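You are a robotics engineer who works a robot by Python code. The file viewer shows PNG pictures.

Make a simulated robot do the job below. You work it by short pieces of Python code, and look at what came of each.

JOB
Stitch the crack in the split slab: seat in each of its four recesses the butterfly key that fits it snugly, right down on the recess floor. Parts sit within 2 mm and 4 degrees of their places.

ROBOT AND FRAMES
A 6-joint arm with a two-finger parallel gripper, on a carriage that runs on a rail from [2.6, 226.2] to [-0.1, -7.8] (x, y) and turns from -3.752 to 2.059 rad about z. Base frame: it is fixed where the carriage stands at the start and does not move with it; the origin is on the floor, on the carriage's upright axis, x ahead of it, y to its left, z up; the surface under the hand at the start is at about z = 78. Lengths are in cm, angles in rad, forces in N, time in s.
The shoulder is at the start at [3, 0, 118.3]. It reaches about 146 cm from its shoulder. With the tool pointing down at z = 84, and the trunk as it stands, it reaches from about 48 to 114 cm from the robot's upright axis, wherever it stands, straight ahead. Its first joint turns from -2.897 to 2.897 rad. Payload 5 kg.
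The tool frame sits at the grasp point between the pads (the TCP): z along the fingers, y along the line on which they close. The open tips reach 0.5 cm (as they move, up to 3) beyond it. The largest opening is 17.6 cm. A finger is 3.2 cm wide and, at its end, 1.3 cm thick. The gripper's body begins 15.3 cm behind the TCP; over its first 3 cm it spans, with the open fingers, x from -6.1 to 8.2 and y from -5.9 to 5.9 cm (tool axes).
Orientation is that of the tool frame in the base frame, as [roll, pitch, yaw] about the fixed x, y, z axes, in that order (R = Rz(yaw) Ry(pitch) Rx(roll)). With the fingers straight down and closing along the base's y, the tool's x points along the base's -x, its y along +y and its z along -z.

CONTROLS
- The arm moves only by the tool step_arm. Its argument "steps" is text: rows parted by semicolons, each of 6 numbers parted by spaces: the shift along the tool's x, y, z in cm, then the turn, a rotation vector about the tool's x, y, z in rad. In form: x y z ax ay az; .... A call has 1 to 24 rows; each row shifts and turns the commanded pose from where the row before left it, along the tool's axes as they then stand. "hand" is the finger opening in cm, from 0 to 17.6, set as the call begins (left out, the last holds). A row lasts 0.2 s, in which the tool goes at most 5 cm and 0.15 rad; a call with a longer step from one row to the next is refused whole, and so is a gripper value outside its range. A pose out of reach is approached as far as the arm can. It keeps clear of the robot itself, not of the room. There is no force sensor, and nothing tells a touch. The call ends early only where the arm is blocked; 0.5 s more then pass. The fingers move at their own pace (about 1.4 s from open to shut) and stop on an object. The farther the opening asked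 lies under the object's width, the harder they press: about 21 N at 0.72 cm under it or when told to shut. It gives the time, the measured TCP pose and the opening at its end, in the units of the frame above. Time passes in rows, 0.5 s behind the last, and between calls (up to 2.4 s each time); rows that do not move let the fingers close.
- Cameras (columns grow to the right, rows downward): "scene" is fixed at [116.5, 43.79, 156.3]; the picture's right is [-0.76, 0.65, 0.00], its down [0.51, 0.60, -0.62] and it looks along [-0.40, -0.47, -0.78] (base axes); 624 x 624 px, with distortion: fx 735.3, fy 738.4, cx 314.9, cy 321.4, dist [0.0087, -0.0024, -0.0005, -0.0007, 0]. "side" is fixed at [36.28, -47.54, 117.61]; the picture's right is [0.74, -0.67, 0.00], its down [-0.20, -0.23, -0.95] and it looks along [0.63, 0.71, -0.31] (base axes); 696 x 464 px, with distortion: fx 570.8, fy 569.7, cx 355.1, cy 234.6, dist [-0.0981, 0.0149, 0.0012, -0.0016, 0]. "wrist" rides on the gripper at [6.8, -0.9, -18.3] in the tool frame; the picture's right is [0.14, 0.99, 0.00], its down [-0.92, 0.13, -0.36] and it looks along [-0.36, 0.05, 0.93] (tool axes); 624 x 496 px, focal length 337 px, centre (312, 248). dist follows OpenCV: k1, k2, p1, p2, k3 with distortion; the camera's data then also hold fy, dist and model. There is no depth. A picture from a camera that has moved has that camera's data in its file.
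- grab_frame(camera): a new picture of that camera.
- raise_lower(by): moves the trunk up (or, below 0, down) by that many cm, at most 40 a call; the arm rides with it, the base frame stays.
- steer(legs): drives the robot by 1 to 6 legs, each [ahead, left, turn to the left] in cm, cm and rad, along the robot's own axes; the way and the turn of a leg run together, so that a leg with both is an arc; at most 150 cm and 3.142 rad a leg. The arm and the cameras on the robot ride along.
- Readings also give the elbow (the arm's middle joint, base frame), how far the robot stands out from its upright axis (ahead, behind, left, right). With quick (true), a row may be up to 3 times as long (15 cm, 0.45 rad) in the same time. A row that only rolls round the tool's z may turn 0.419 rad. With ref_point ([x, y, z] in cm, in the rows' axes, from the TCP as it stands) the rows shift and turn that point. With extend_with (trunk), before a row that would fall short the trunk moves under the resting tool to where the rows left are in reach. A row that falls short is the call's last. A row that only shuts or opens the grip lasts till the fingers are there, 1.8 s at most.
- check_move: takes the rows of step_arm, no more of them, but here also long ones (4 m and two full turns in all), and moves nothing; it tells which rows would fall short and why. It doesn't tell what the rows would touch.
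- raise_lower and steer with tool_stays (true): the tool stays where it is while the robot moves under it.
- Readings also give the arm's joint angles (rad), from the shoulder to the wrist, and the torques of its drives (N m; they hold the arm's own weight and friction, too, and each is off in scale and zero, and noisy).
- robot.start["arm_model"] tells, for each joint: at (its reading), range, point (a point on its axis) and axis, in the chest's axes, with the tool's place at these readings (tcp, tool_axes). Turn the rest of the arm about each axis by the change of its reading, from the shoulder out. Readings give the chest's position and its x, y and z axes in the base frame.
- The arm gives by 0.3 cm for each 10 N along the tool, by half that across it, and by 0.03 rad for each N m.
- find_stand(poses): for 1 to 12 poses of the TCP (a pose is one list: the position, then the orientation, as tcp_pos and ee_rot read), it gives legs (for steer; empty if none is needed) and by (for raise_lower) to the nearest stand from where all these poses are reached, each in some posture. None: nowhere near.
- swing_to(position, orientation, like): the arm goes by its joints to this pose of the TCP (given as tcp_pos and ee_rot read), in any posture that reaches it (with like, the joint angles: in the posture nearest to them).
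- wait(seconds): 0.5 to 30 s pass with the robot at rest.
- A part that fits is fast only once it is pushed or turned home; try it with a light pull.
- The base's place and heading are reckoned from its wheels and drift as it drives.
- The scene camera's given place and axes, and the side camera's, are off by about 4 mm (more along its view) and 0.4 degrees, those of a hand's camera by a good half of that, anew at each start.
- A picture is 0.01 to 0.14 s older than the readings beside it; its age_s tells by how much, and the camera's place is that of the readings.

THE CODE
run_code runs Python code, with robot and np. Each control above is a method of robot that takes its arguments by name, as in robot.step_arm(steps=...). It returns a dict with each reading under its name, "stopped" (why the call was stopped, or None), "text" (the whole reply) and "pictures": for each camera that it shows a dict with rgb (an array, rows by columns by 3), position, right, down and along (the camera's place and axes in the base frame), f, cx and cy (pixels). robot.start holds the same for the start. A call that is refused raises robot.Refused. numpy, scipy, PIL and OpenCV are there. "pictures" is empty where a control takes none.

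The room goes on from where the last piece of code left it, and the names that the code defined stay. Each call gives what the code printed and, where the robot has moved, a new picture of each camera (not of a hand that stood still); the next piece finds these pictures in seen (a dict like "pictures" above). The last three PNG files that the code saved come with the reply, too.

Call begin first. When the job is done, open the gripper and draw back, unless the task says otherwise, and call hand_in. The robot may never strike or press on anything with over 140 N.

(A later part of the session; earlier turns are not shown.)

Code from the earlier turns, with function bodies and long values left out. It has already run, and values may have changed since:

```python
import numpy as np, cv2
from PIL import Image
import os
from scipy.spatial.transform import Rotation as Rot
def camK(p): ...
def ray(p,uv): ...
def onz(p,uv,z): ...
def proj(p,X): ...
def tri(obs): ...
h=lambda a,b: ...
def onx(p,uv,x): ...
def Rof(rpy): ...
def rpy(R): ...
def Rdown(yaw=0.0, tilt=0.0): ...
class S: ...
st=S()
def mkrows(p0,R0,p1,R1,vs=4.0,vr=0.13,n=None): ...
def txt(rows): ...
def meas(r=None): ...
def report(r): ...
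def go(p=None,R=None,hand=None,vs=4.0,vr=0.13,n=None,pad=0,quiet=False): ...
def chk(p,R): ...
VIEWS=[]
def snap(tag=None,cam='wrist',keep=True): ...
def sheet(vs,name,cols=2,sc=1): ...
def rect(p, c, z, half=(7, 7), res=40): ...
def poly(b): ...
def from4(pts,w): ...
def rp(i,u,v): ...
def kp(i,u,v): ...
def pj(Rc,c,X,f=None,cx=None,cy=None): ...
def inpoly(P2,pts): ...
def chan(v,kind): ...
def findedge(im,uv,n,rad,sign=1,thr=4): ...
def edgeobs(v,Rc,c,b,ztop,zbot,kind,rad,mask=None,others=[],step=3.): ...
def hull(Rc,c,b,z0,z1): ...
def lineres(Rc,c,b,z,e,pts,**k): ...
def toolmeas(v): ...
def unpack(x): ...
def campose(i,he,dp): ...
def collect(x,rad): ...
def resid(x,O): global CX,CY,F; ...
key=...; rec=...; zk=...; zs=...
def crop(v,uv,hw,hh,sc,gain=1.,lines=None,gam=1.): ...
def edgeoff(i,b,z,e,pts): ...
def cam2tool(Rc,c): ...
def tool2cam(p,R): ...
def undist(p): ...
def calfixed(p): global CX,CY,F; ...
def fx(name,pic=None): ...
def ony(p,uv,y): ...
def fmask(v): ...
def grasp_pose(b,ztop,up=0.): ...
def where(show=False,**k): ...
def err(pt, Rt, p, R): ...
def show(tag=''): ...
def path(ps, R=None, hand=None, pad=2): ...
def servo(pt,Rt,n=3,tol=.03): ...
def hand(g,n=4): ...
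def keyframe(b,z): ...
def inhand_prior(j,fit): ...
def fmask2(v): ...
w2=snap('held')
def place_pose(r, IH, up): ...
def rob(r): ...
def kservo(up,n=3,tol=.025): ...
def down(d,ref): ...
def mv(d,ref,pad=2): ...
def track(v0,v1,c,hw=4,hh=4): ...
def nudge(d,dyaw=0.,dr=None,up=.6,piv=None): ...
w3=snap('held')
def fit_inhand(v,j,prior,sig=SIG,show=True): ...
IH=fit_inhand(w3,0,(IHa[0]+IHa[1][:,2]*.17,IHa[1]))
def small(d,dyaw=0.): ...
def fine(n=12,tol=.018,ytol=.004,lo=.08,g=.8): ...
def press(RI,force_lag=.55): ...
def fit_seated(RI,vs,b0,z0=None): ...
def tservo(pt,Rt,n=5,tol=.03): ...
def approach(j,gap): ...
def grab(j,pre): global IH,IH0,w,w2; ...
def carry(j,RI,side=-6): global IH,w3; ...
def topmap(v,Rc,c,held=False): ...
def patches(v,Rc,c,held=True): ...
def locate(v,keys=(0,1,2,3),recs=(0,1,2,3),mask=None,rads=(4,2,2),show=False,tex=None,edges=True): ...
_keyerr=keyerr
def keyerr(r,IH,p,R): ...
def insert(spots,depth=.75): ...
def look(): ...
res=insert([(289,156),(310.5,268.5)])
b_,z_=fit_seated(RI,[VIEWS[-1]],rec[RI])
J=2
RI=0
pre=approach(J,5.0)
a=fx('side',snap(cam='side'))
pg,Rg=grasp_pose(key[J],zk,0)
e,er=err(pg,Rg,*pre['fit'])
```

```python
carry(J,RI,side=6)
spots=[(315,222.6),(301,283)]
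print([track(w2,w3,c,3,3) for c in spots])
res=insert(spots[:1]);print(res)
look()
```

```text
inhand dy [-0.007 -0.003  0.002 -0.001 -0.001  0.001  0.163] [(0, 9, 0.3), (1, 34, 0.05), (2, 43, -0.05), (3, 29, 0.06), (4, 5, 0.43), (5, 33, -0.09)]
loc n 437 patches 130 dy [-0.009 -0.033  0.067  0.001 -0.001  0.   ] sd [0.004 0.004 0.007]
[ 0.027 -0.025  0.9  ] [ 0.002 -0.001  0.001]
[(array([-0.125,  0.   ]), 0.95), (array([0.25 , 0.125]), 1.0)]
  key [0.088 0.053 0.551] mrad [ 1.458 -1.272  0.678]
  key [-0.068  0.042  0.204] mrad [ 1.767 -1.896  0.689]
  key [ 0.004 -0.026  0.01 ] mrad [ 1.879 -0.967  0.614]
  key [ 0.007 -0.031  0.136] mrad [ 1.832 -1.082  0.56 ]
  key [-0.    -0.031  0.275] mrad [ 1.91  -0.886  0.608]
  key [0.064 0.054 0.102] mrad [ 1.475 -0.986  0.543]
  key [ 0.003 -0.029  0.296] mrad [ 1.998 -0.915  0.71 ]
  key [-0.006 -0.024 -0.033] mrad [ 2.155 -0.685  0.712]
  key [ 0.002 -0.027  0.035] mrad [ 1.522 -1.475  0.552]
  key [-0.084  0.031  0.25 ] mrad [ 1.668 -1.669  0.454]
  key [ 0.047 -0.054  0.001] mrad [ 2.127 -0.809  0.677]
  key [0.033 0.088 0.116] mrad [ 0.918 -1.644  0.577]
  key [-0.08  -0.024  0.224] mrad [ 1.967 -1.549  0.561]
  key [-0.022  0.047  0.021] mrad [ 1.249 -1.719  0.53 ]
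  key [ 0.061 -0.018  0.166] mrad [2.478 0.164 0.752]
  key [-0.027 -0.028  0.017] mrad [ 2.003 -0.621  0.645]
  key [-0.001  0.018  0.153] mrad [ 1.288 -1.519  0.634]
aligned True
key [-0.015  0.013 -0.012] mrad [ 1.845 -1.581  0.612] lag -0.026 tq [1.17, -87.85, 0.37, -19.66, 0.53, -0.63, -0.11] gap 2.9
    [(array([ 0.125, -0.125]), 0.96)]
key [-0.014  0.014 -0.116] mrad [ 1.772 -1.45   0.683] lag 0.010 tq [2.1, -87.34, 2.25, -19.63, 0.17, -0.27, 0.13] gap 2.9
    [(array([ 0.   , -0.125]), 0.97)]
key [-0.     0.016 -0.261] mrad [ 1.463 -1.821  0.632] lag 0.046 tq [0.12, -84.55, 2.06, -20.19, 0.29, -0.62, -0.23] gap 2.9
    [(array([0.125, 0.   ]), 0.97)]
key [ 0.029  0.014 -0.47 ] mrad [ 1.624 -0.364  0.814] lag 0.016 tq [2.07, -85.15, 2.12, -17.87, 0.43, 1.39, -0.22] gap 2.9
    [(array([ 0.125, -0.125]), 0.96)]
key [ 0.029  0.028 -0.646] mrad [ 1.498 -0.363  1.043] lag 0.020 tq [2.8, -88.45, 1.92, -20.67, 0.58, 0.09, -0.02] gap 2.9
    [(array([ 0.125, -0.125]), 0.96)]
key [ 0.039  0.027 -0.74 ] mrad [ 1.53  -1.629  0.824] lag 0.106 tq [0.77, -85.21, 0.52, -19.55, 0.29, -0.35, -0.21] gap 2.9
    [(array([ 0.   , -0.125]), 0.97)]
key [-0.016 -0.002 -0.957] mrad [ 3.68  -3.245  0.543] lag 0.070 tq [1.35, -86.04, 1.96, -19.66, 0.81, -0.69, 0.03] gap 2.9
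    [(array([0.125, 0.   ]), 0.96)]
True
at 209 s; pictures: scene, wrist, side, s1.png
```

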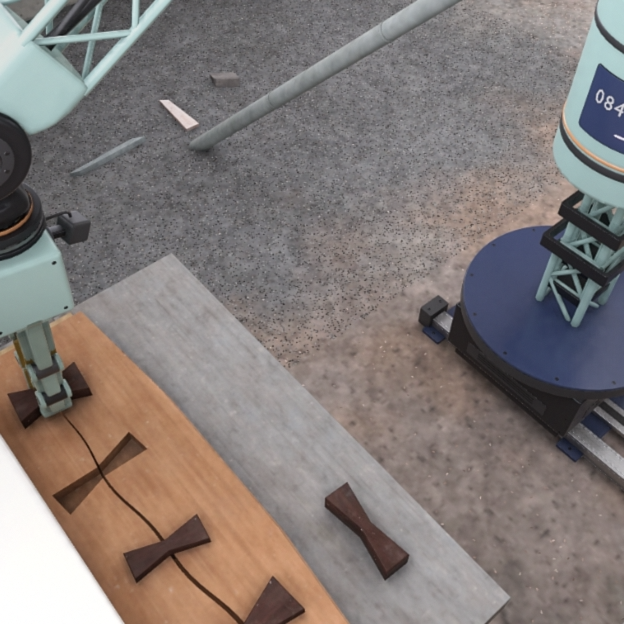

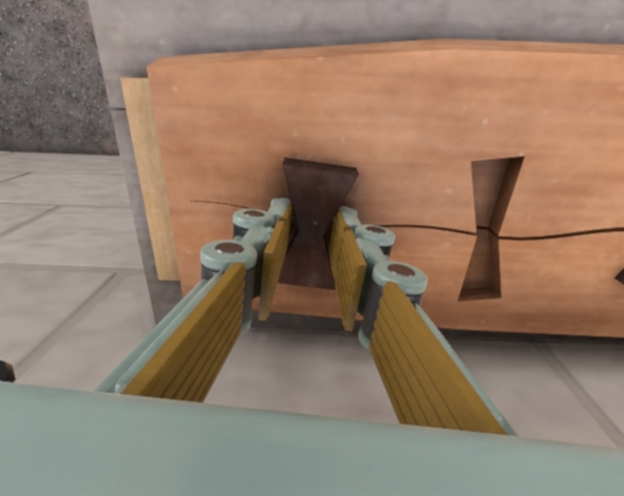

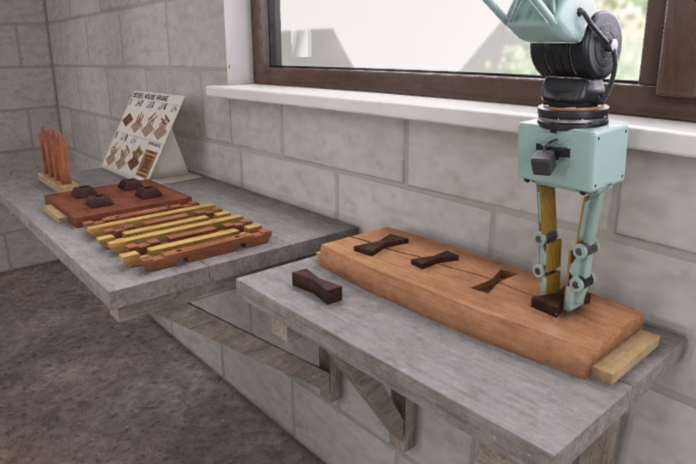

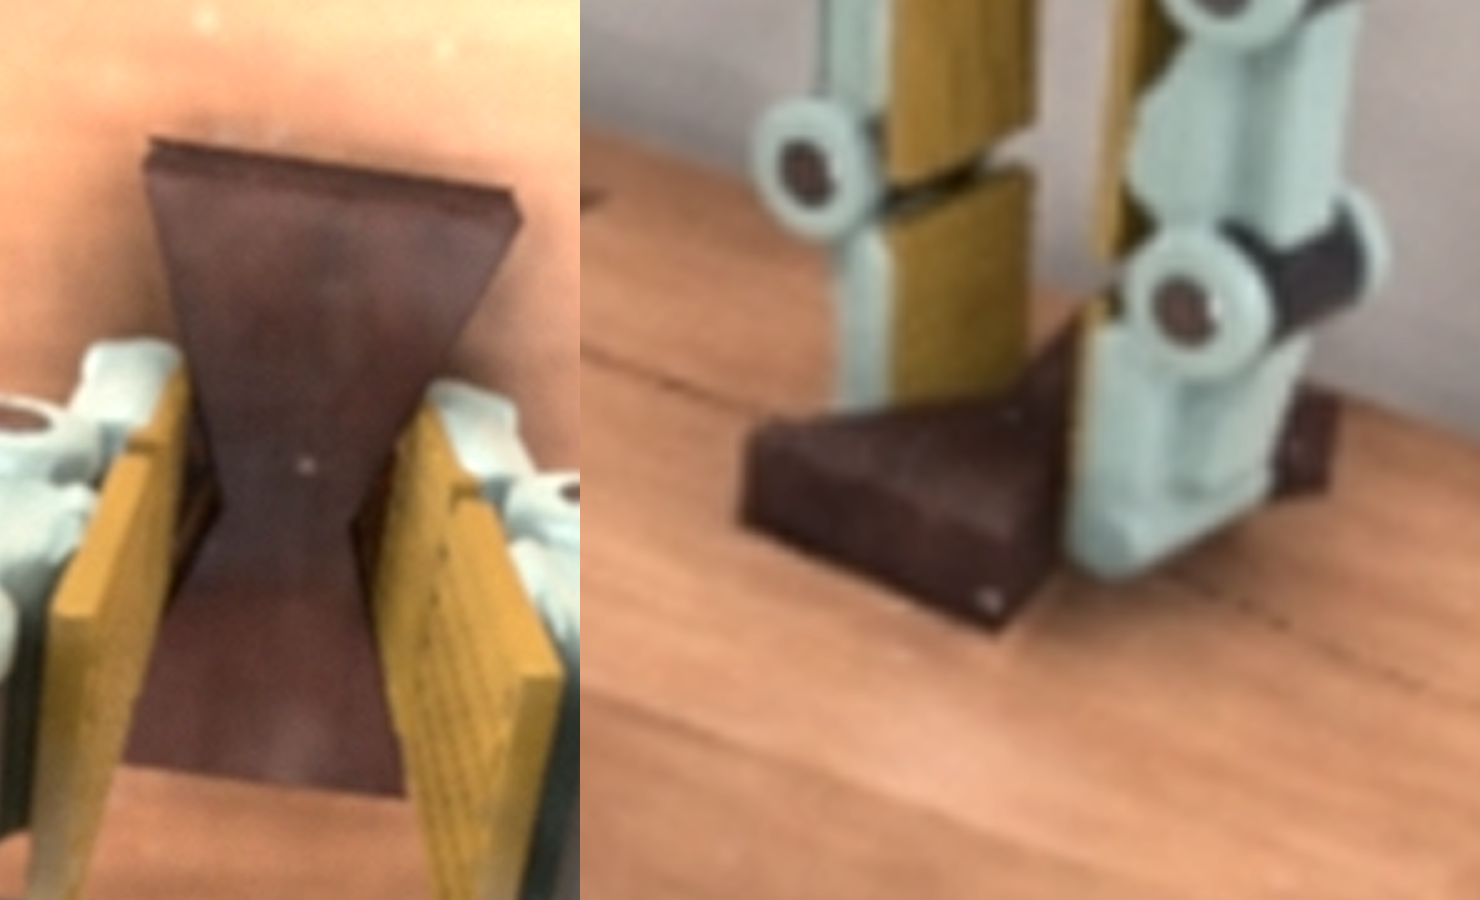

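```python
hand(4.2,5)
p,R=where();look();os.replace('s1.png','s0.png')
b_,z_=fit_seated(RI,[VIEWS[-1]],rec[RI])
if z_-zs<1.0: press(RI)
```

```text
gap 4.26 None
seated 0 [ 0.098 -0.008  0.001  0.214  0.163  0.096] top over slab 0.40812729357801913 med 0.06655277168098182 144
gap 0.0 None
tip corner over slab 1.040 lag 0.004 [2.41, -86.7, 1.49, -18.4, 0.37, -0.61, 0.11] 0.0
tip corner over slab 0.834 lag -0.002 [-0.08, -87.37, 1.31, -19.07, 0.41, -0.8, 0.01] 0.0
tip corner over slab 0.829 lag 0.194 [3.56, -82.49, 1.86, -19.21, 0.11, -0.24, -0.14] 0.0
tip corner over slab 0.817 lag 0.381 [2.57, -77.3, 0.71, -17.46, 0.22, -0.22, 0.09] 0.0
tip corner over slab 0.817 lag 0.579 [1.16, -75.01, 1.6, -15.42, 0.18, -0.72, -0.16] 0.0
at 218 s; pictures: scene, wrist, side, s0.png, s1.png
```

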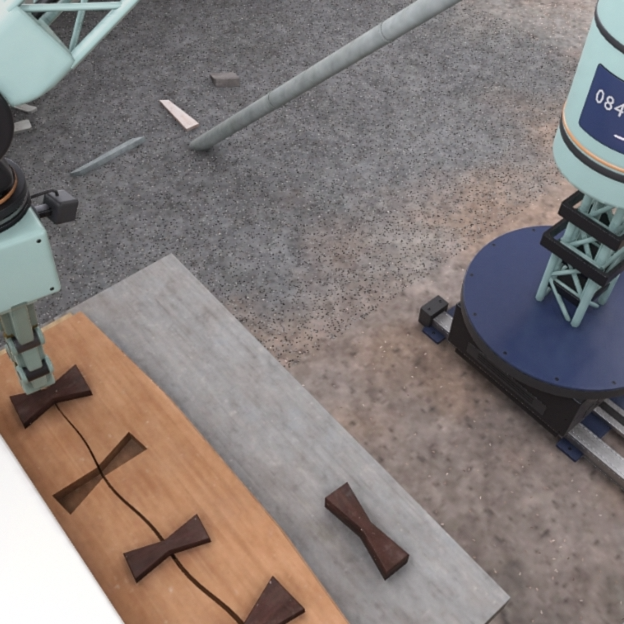

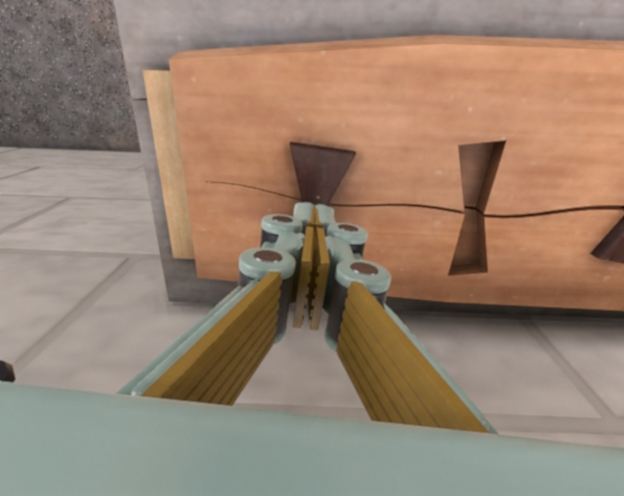

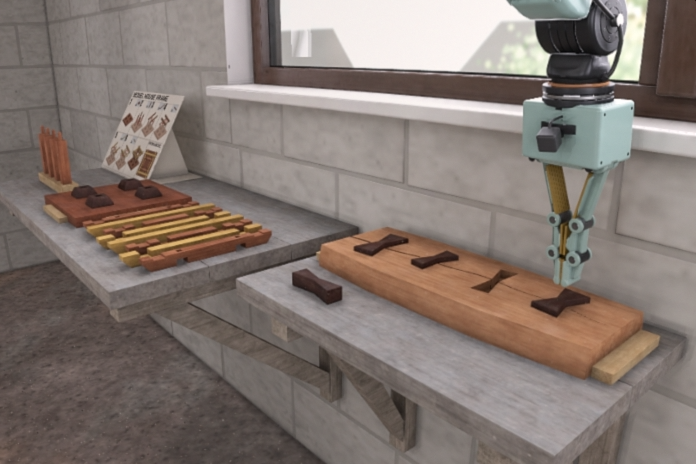

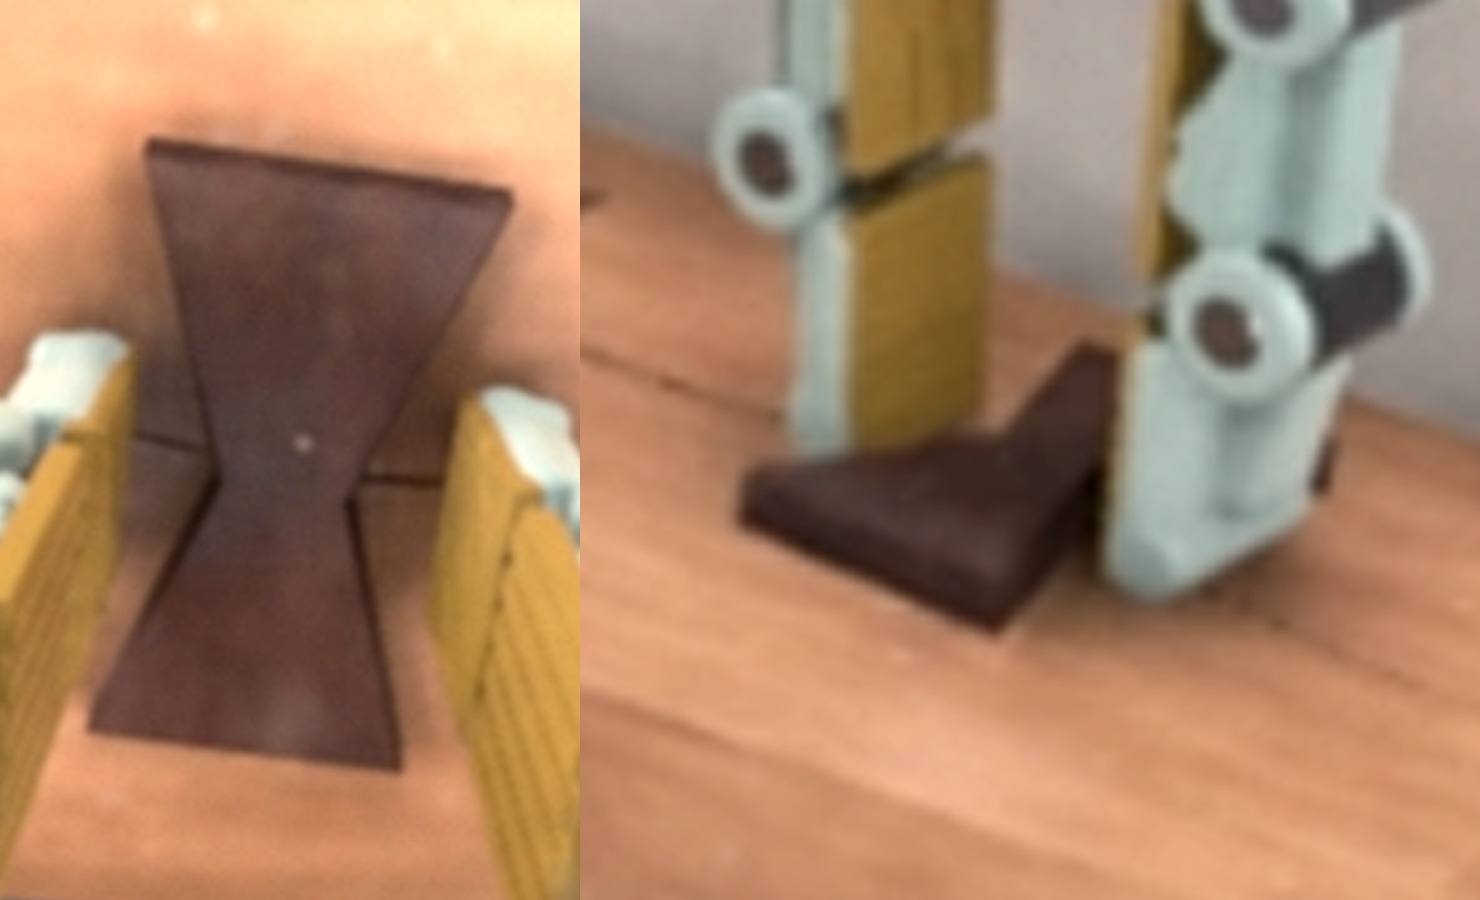

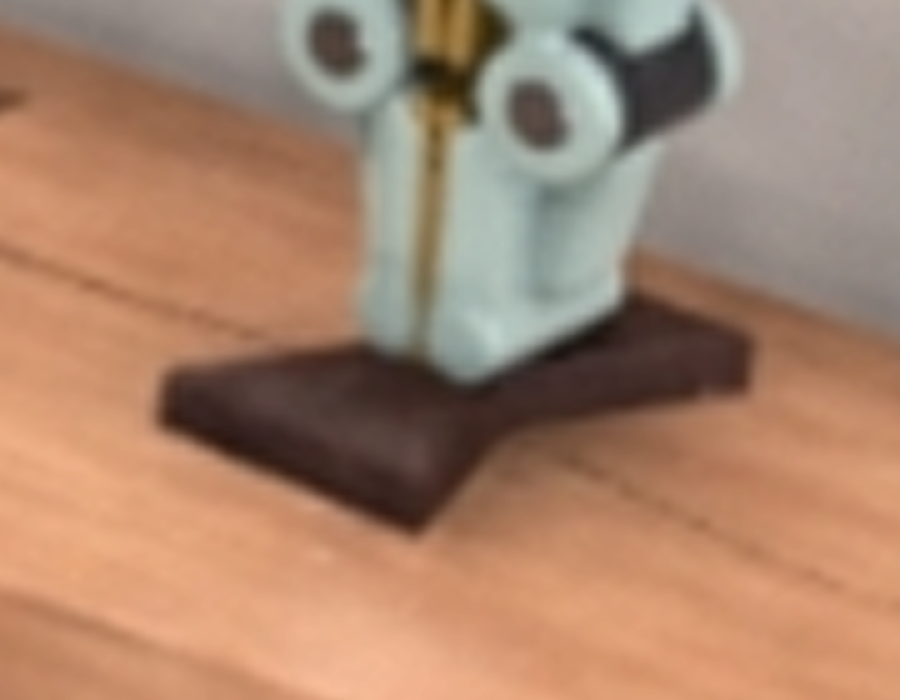

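```python
J=3;RI=1
pre=approach(J,4.6)
a=fx('side',snap(cam='side'));Image.fromarray(crop(a,proj(a,[*key[J,:2],81])[0],50,45,8,1.3)).save('s0.png')
pg,Rg=grasp_pose(key[J],zk,0);e,er=err(pg,Rg,*pre['fit'])
if abs(e).max()<.16: grab(J,pre)
```

```text
loc n 201 patches 0 dy [-0.043  0.02  -0.063  0.    -0.    -0.   ] sd [0.007 0.009 0.014]
[0.285 0.041 0.028] [-0.001 -0.004 -0.002]
  err [-0.061 -0.07   0.056] mrad [-0.043 -3.798 -0.947]
  err [-0.023  0.079 -0.033] mrad [-0.417 -3.983 -1.016]
  err [0.061 0.005 0.083] mrad [-0.342 -3.725 -1.255]
  err [-0.033 -0.034 -0.053] mrad [-0.356 -3.377 -0.282]
  err [-0.068  0.    -0.028] mrad [-0.362 -3.223 -0.258]
  err [-0.076 -0.005  0.097] mrad [-0.627 -3.499 -0.917]
gap 2.43 None
gap 1.97 None
expected 1.9446237087432583
[-0.048  0.08   1.605]
inhand dy [ 0.005  0.002 -0.002  0.001  0.001  0.002 -0.113] [(0, 40, -0.02), (1, 50, -0.03), (2, 29, 0.03), (3, 51, -0.08), (4, 37, 0.01), (5, 25, 0.14)]
inhand dy [ 0.02  -0.111 -0.    -0.     0.    -0.    -0.116] [(0, 15, 0.02), (1, 38, -0.01), (2, 29, -0.0), (3, 33, -0.01), (5, 21, 0.03)]
inhand dy [ 0.017 -0.104  0.003  0.    -0.001  0.     0.155] [(0, 26, 0.01), (1, 37, 0.06), (2, 29, -0.05), (3, 37, 0.08), (5, 20, -0.19)]
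inhand dy [-0.004 -0.103  0.064  0.    -0.002  0.001  0.268] [(0, 26, 0.01), (1, 37, -0.0), (2, 29, 0.0), (3, 37, 0.01), (5, 22, -0.0)]
at 234 s; pictures: scene, wrist, side, s0.png, s1.png
```

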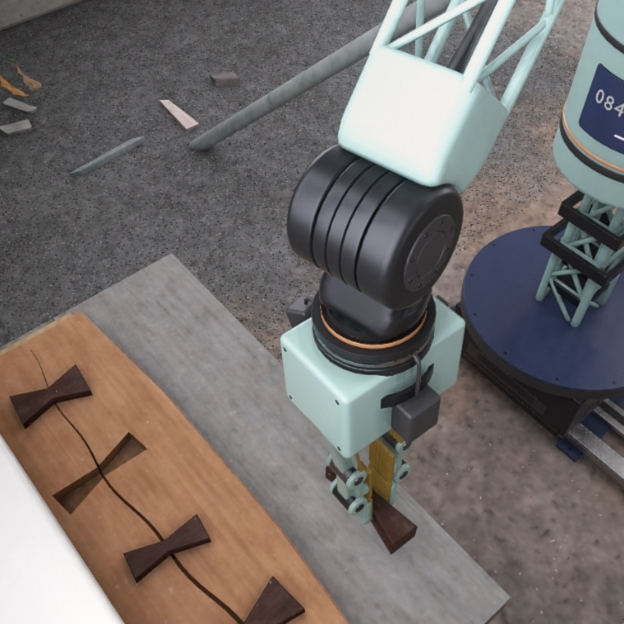

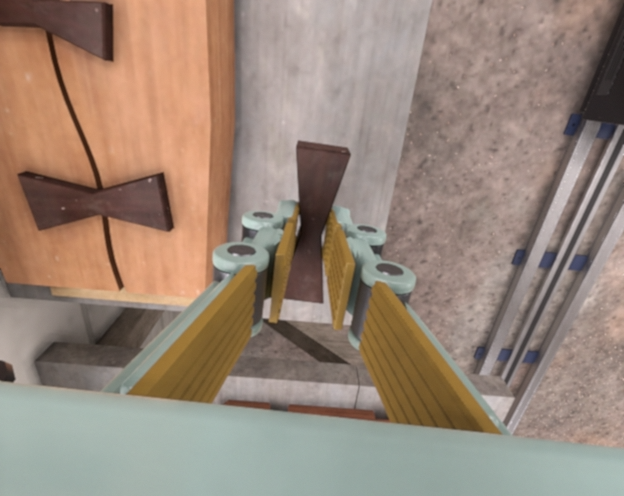

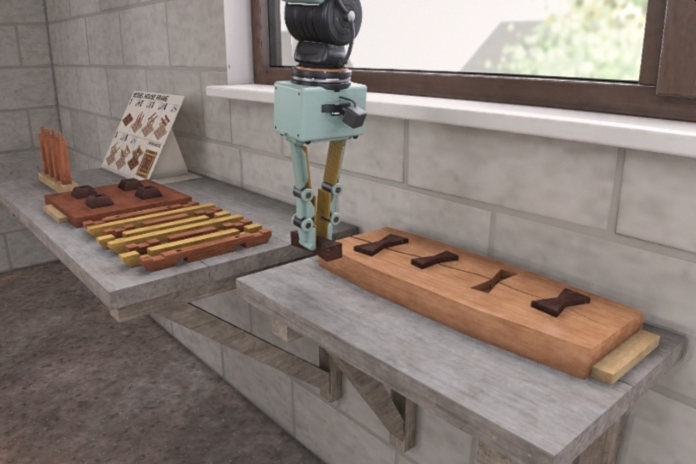

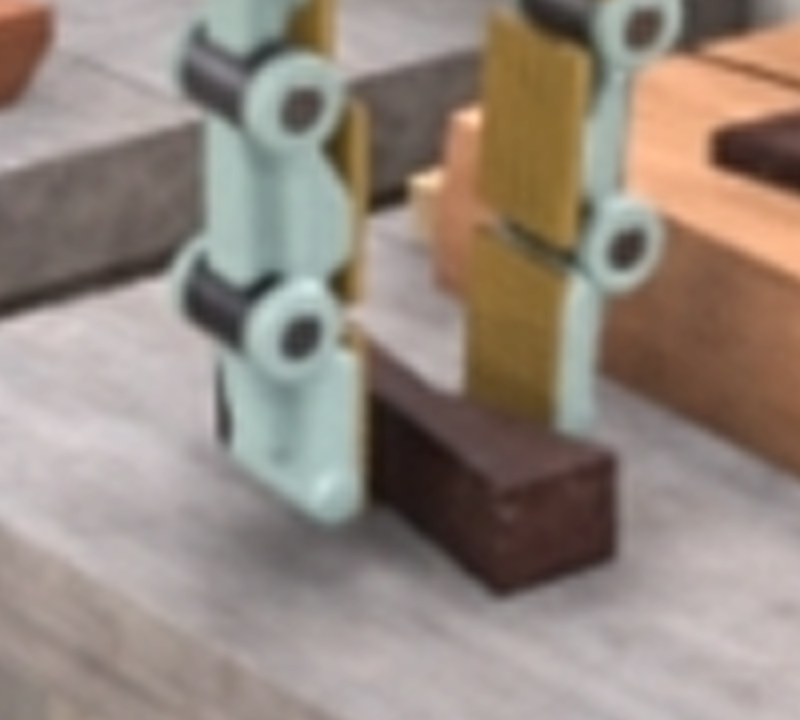

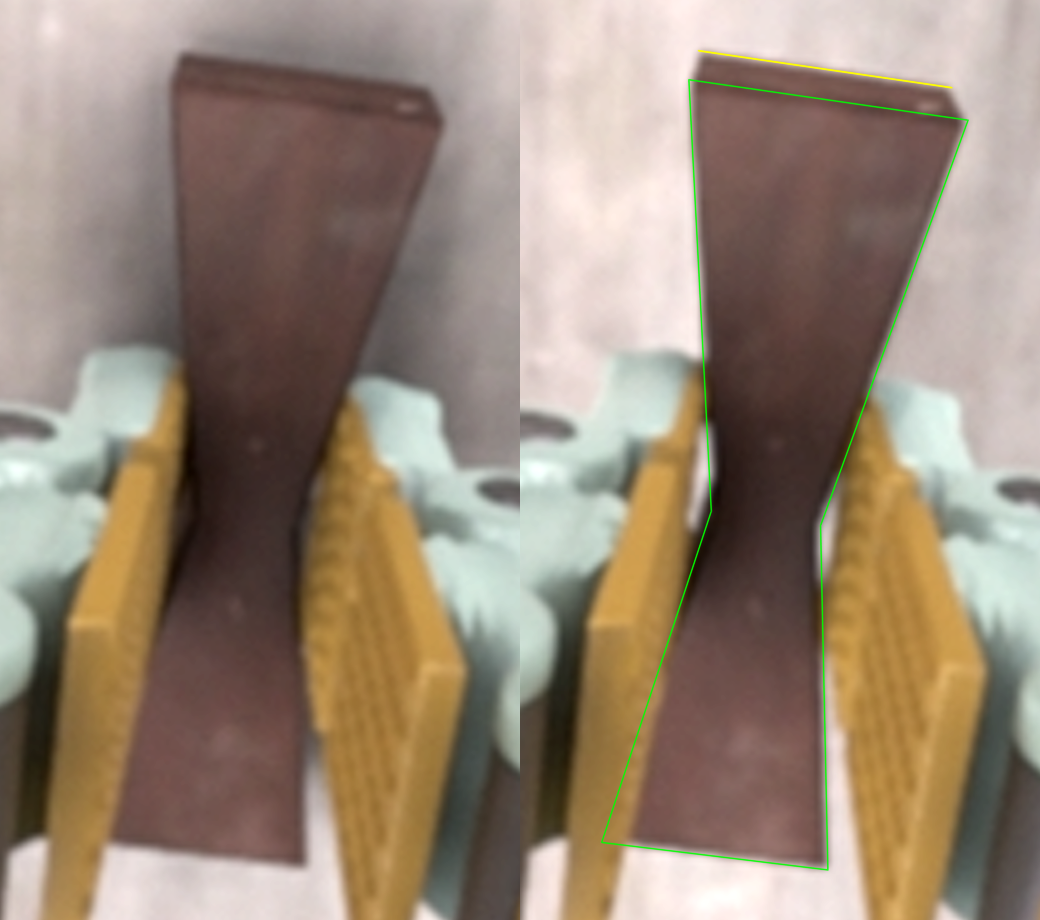

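```python
carry(J,RI,side=6)
spots=[(319,298),(343,151)]
print([track(w2,w3,c,3,3) for c in spots])
res=insert(spots[:1],depth=.7);print(res)
look()
```

```text
inhand dy [-0.008 -0.004  0.003 -0.    -0.001 -0.     0.095] [(0, 27, -0.01), (1, 39, 0.12), (2, 29, -0.06), (3, 37, 0.09), (5, 18, -0.4)]
loc n 541 patches 207 dy [-0.04   0.012 -0.062  0.001 -0.     0.   ] sd [0.002 0.003 0.003]
[ 0.041 -0.023  1.028] [-0.002  0.002  0.004]
[(array([0.125, 0.   ]), 0.94), (array([0.125, 0.   ]), 0.97)]
  key [0.007 0.026 0.405] mrad [-2.154  1.473 -4.702]
  key [0.015 0.013 0.087] mrad [-1.788  0.308 -4.958]
  key [0.015 0.02  0.191] mrad [-2.101  1.04   3.581]
  key [-0.05  -0.069  0.014] mrad [-1.458 -0.014  3.68 ]
  key [0.004 0.018 0.194] mrad [-2.249  2.158  3.752]
  key [ 0.056 -0.02   0.084] mrad [-1.698  0.77  -4.787]
  key [ 0.051 -0.004  0.153] mrad [-2.087  0.96  -4.787]
  key [-0.006  0.036  0.299] mrad [-2.287  1.241  3.8  ]
  key [0.001 0.028 0.011] mrad [-1.999 -0.123  3.841]
  key [-0.007  0.024  0.165] mrad [-1.9    1.016 -4.614]
  key [ 0.062 -0.032  0.147] mrad [-2.015  1.49  -4.67 ]
  key [-0.013  0.037  0.115] mrad [-2.28   0.857  3.738]
  key [-0.079 -0.047  0.328] mrad [-1.431  1.48   3.92 ]
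  key [-0.035 -0.1    0.108] mrad [-1.754  2.557  3.905]
  key [0.022 0.007 0.195] mrad [-2.2    2.322 -4.638]
  key [-0.057  0.083  0.052] mrad [-1.944  1.214 -4.737]
  key [0.011 0.008 0.177] mrad [-1.708  2.823  3.762]
aligned False
False
at 251 s; pictures: scene, wrist, side, s1.png
```

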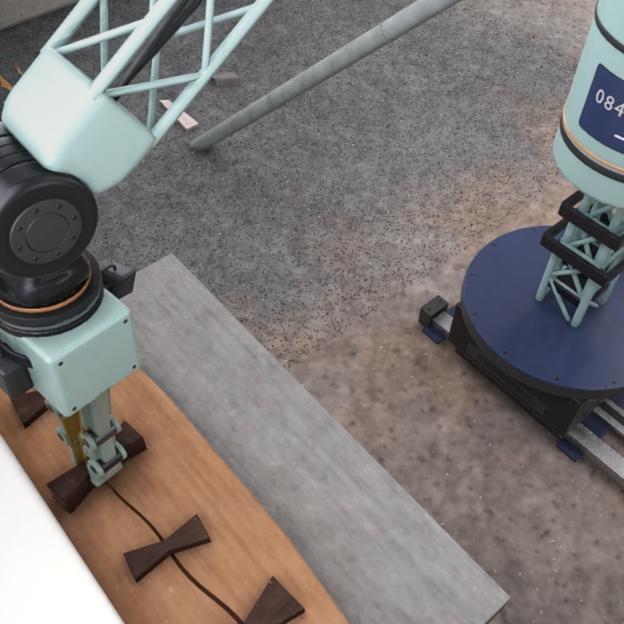

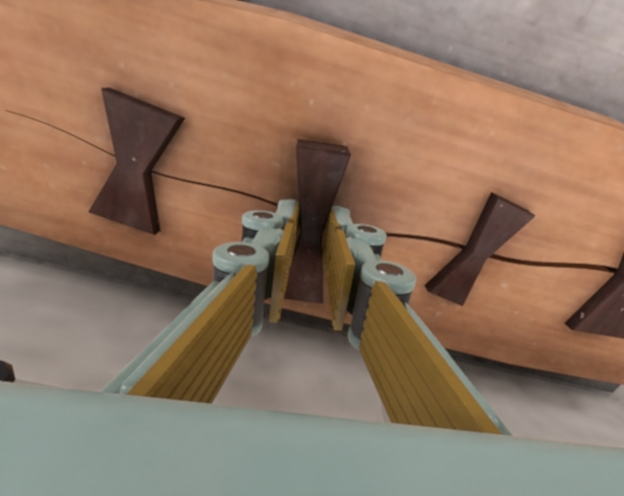

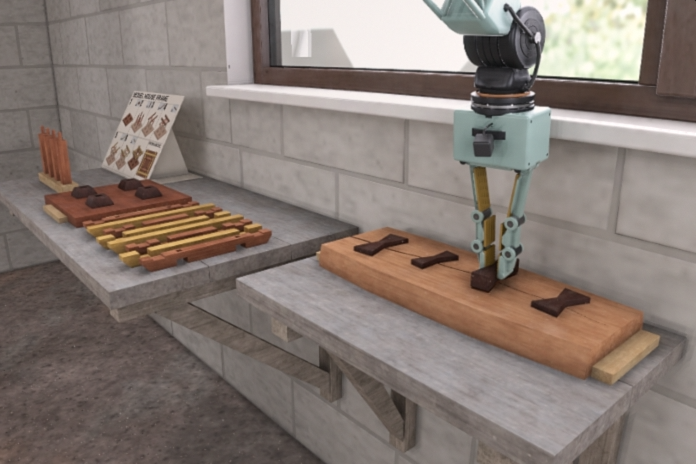

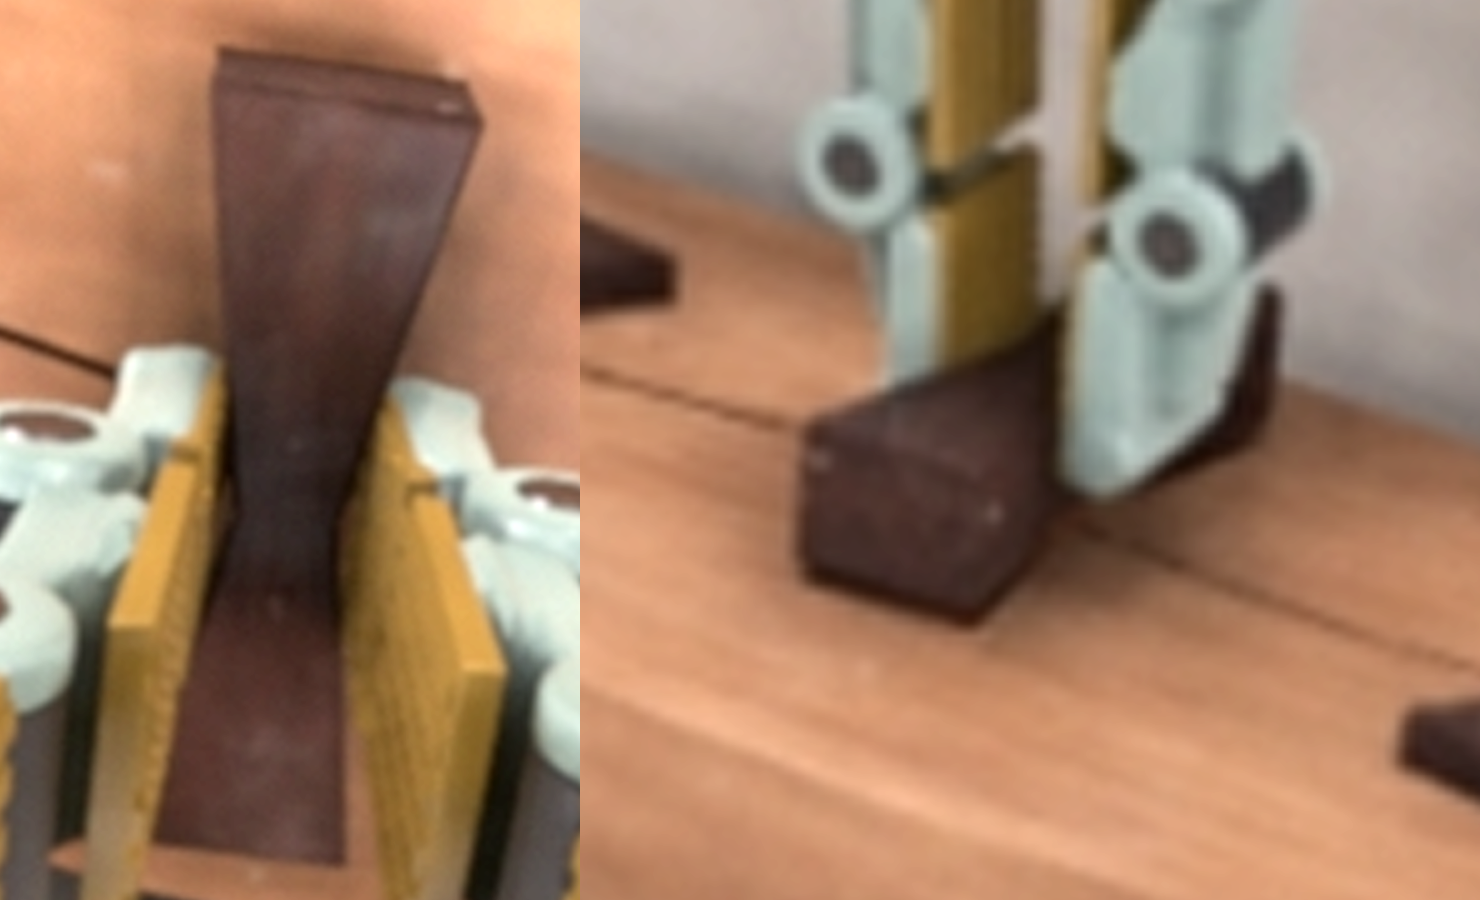

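```python
for k in range(4):
    p,R=where();e,rv=keyerr(RI,IH,p,R);print(e,rv*1000)
    if abs(rv[2])<.002 and k>0: break
    small(np.array([0,0,.35-e[2]]),-.02);small(np.array([0,0,0.]),.02+(rv[2] if k>0 else rv[2]*.5))
res=insert(spots[:1],depth=.7);print(res)
look()
```

```text
[0.01  0.01  0.176] [-1.905  2.894  3.701]
[ 0.086 -0.053  0.376] [-1.683  2.34   3.224]
[0.017 0.018 0.276] [-1.875  0.734 -0.742]
  key [0.017 0.018 0.276] mrad [-1.914  0.472 -0.75 ]
  key [0.024 0.021 0.005] mrad [-1.645 -0.042 -4.364]
  key [0.013 0.024 0.152] mrad [-1.793  1.028 -4.452]
  key [-0.05  -0.049  0.277] mrad [-1.641  0.439  3.915]
  key [-0.037 -0.018  0.134] mrad [-1.968 -0.03   4.203]
  key [-0.001 -0.065  0.246] mrad [-1.399  1.497 -4.357]
  key [0.062 0.04  0.09 ] mrad [-2.141  0.475 -4.326]
  key [0.062 0.045 0.217] mrad [-2.179  1.12   4.175]
  key [ 0.001 -0.036 -0.015] mrad [-1.951  0.879  4.372]
  key [ 0.004 -0.042  0.086] mrad [-1.806  0.891 -4.141]
  key [ 0.002 -0.037  0.299] mrad [-1.992  1.057 -4.297]
  key [-0.002  0.065  0.044] mrad [-2.717  0.386  4.328]
  key [-0.007  0.051  0.138] mrad [-2.032  0.297  4.404]
  key [-0.012  0.047  0.387] mrad [-2.     0.768 -4.124]
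  key [ 0.009 -0.099  0.045] mrad [-1.821  0.758 -4.359]
  key [-0.068 -0.022  0.074] mrad [-2.264 -0.401  4.329]
  key [0.01  0.082 0.178] mrad [-2.091  0.778  4.44 ]
aligned False
False
at 262 s; pictures: scene, wrist, side, s1.png
```

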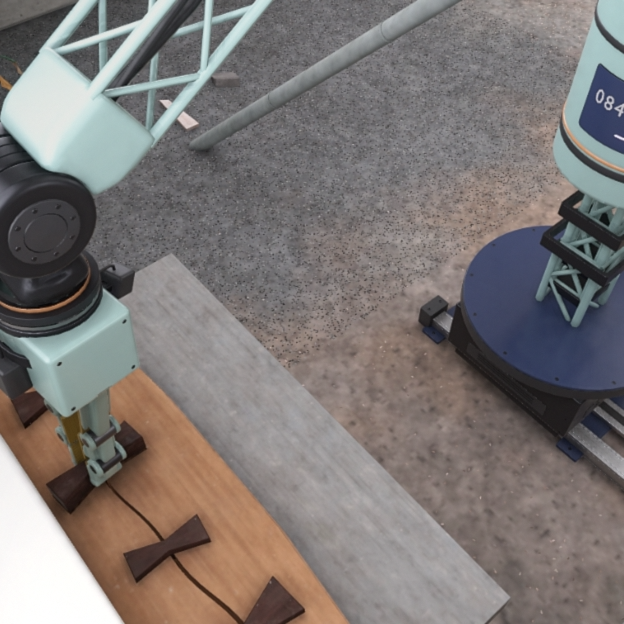

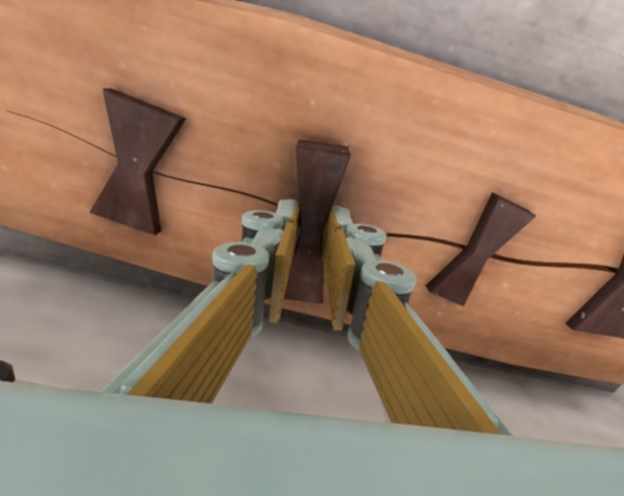

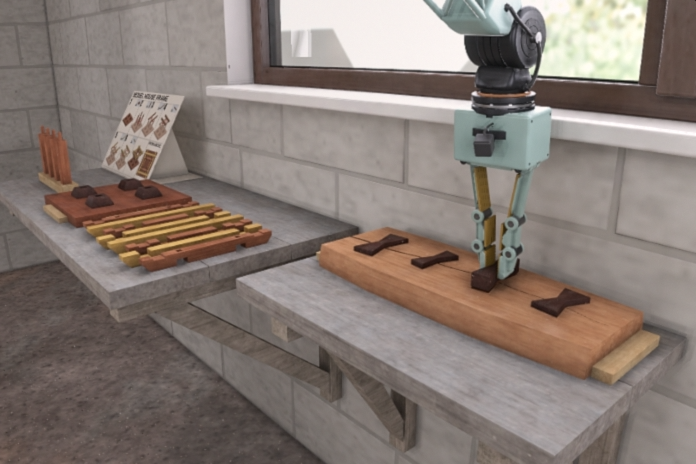

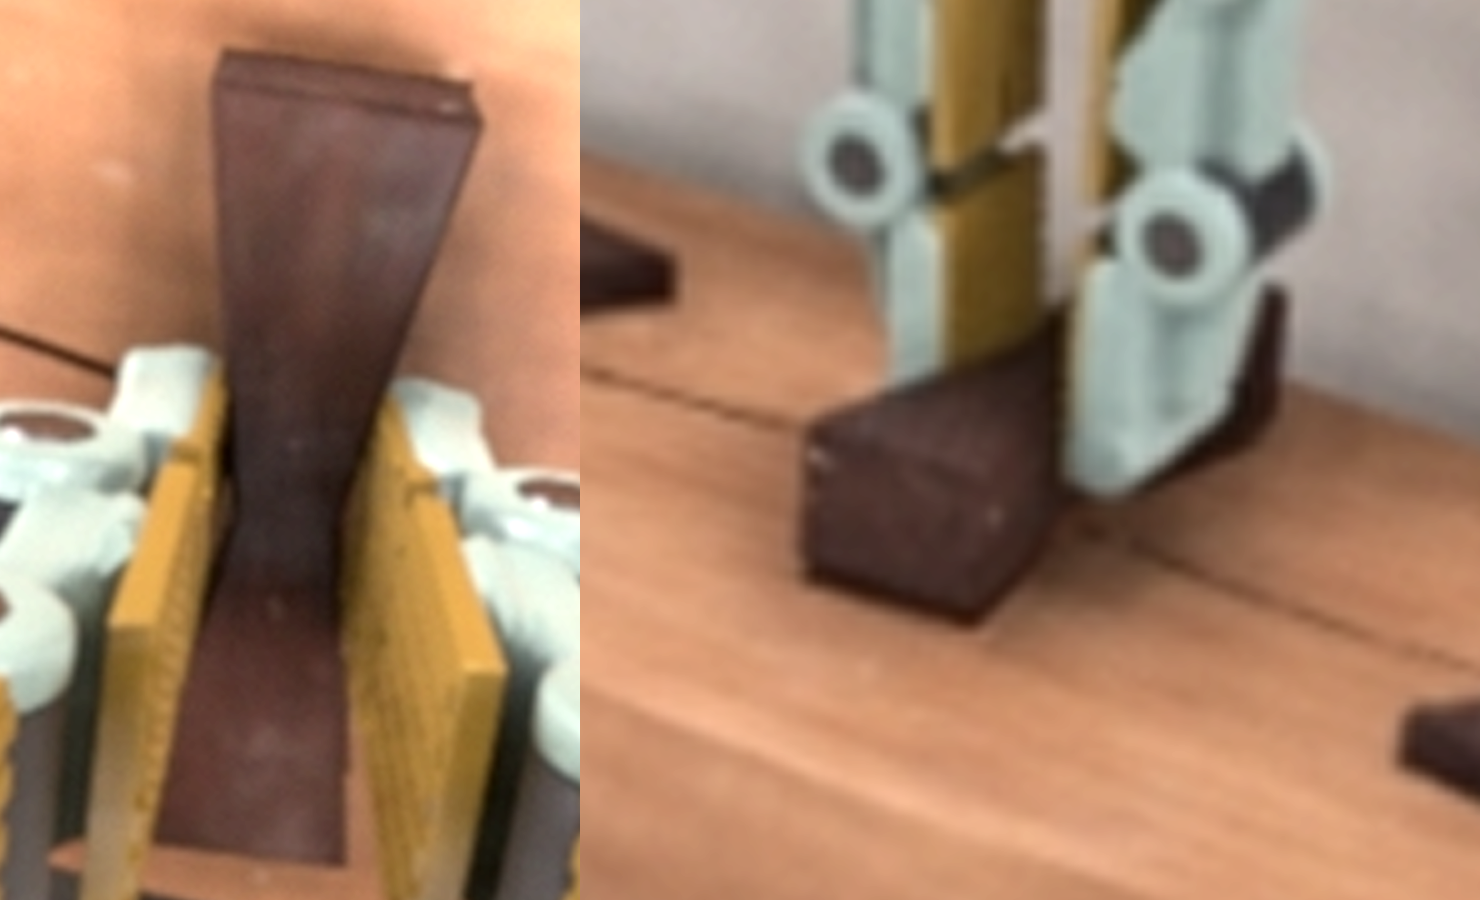

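```python
def fine(n=12,tol=.02,ytol=.005,lo=.06,g=.7):
    for i in range(n+1):
        p,R=where();e,rv=keyerr(RI,IH,p,R)
        ek=Rot.from_euler('z',-rec[RI][2]).apply([e[0],e[1],0])[:2]
        print('  key',e,'mrad',rv*1000)
        if abs(ek[0])<.03 and abs(ek[1])+5.2*abs(rv[2])<.045 and e[2]<.2: return True,p,e
        if i==n: break
        dz=-min(.3,e[2]-lo) if e[2]>lo+.1 else .12
        small(np.r_[e[:2]*g,dz],rv[2]*.4 if abs(rv[2])>ytol else 0)
    return False,p,e
res=insert(spots[:1],depth=.7);print(res)
look()
```

```text
key [0.01  0.084 0.18 ] mrad [-2.219  0.81   4.372]
  key [ 0.038 -0.05   0.051] mrad [-1.228 -0.229  4.435]
  key [-0.004  0.001  0.179] mrad [-2.304  0.132  4.472]
aligned True
key [-0.01  -0.011  0.013] mrad [-2.081 -0.946  4.358] lag -0.026 tq [1.14, -87.28, 2.39, -20.02, 0.31, -0.6, -0.3] gap 1.97
    [(array([-0.125,  0.125]), 0.92)]
key [ 0.06   0.062 -0.086] mrad [-1.85  -0.614  4.292] lag 0.015 tq [0.66, -87.15, 2.55, -21.56, 0.47, -0.66, 0.04] gap 1.97
    [(array([-0.125,  0.25 ]), 0.92)]
key [-0.004  0.004 -0.332] mrad [-1.206 -2.096  4.038] lag -0.051 tq [1.4, -87.0, 1.43, -21.29, 0.4, -0.56, -0.15] gap 1.97
    [(array([-0.125,  0.25 ]), 0.9)]
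key [ 0.006  0.006 -0.438] mrad [-1.864 -0.299  4.248] lag 0.022 tq [1.14, -85.22, 2.84, -18.68, 0.45, -0.63, -0.03] gap 1.97
    [(array([-0.125,  0.25 ]), 0.9)]
key [-0.044  0.03  -0.612] mrad [-2.322 -0.631  3.529] lag 0.029 tq [1.4, -87.57, 2.26, -20.77, 0.4, -1.1, 0.15] gap 1.97
    [(array([-0.25,  0.25]), 0.94)]
key [-0.042  0.034 -0.75 ] mrad [-2.971 -0.201  2.913] lag 0.071 tq [1.59, -85.47, 1.63, -19.15, 0.17, -0.73, 0.1] gap 1.97
    [(array([-0.125,  0.125]), 0.93)]
True
at 266 s; pictures: scene, wrist, side, s1.png
```

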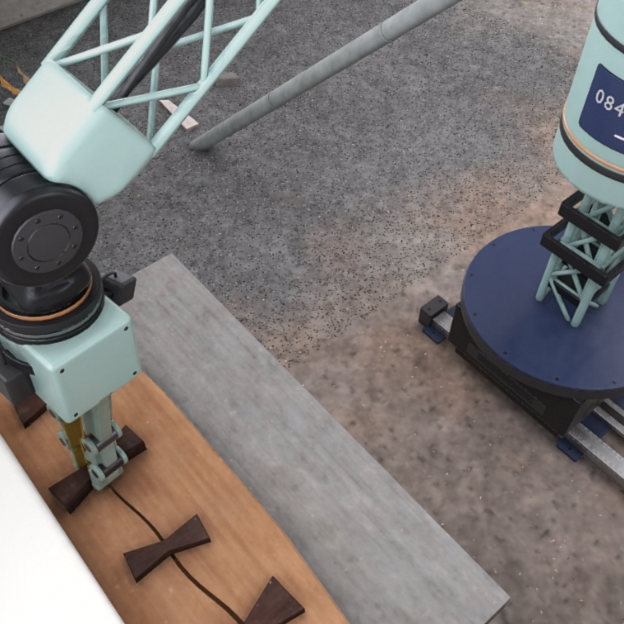

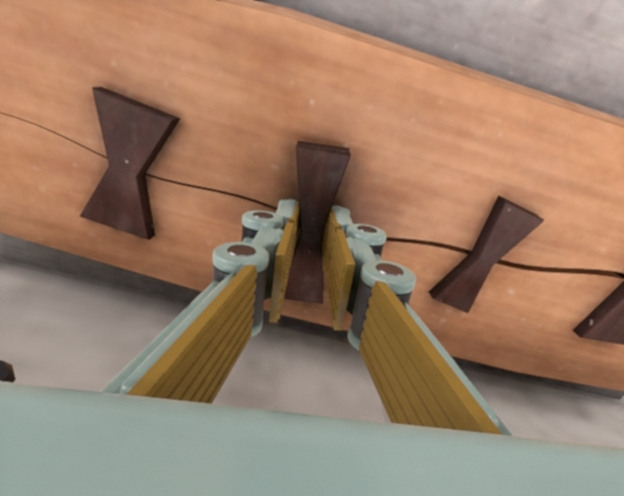

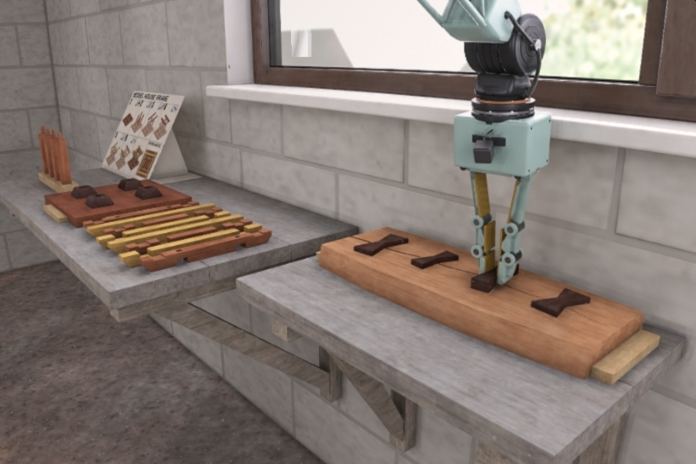

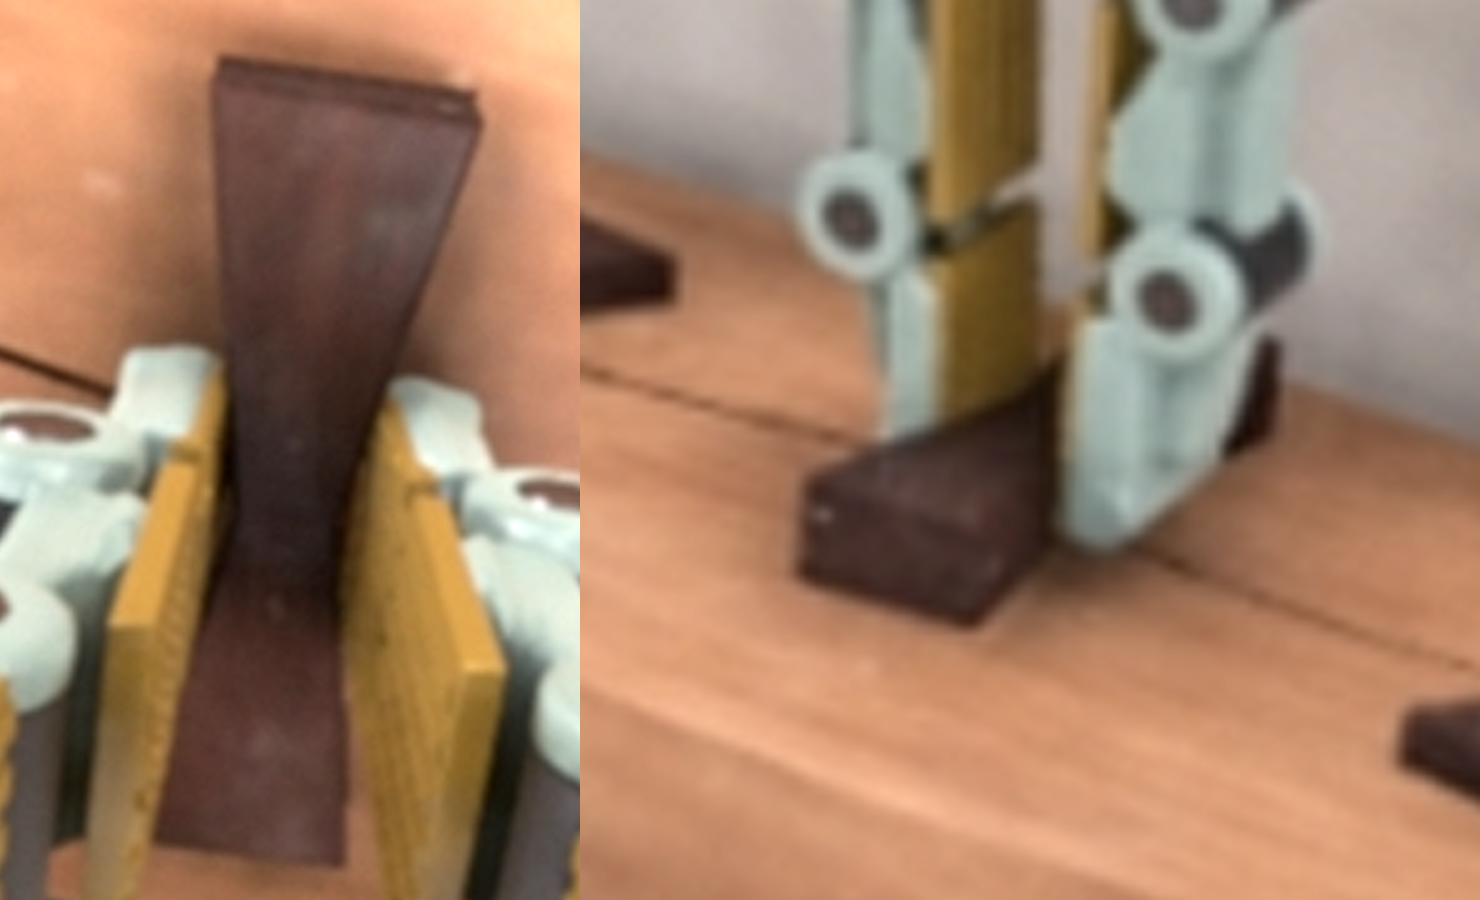

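```python
path([st.p-[0,0,.15]],pad=1)
hand(3.3,5)
p,R=where();look()
```

```text
gap 3.26 None
at 268 s; pictures: scene, wrist, side, s1.png
```

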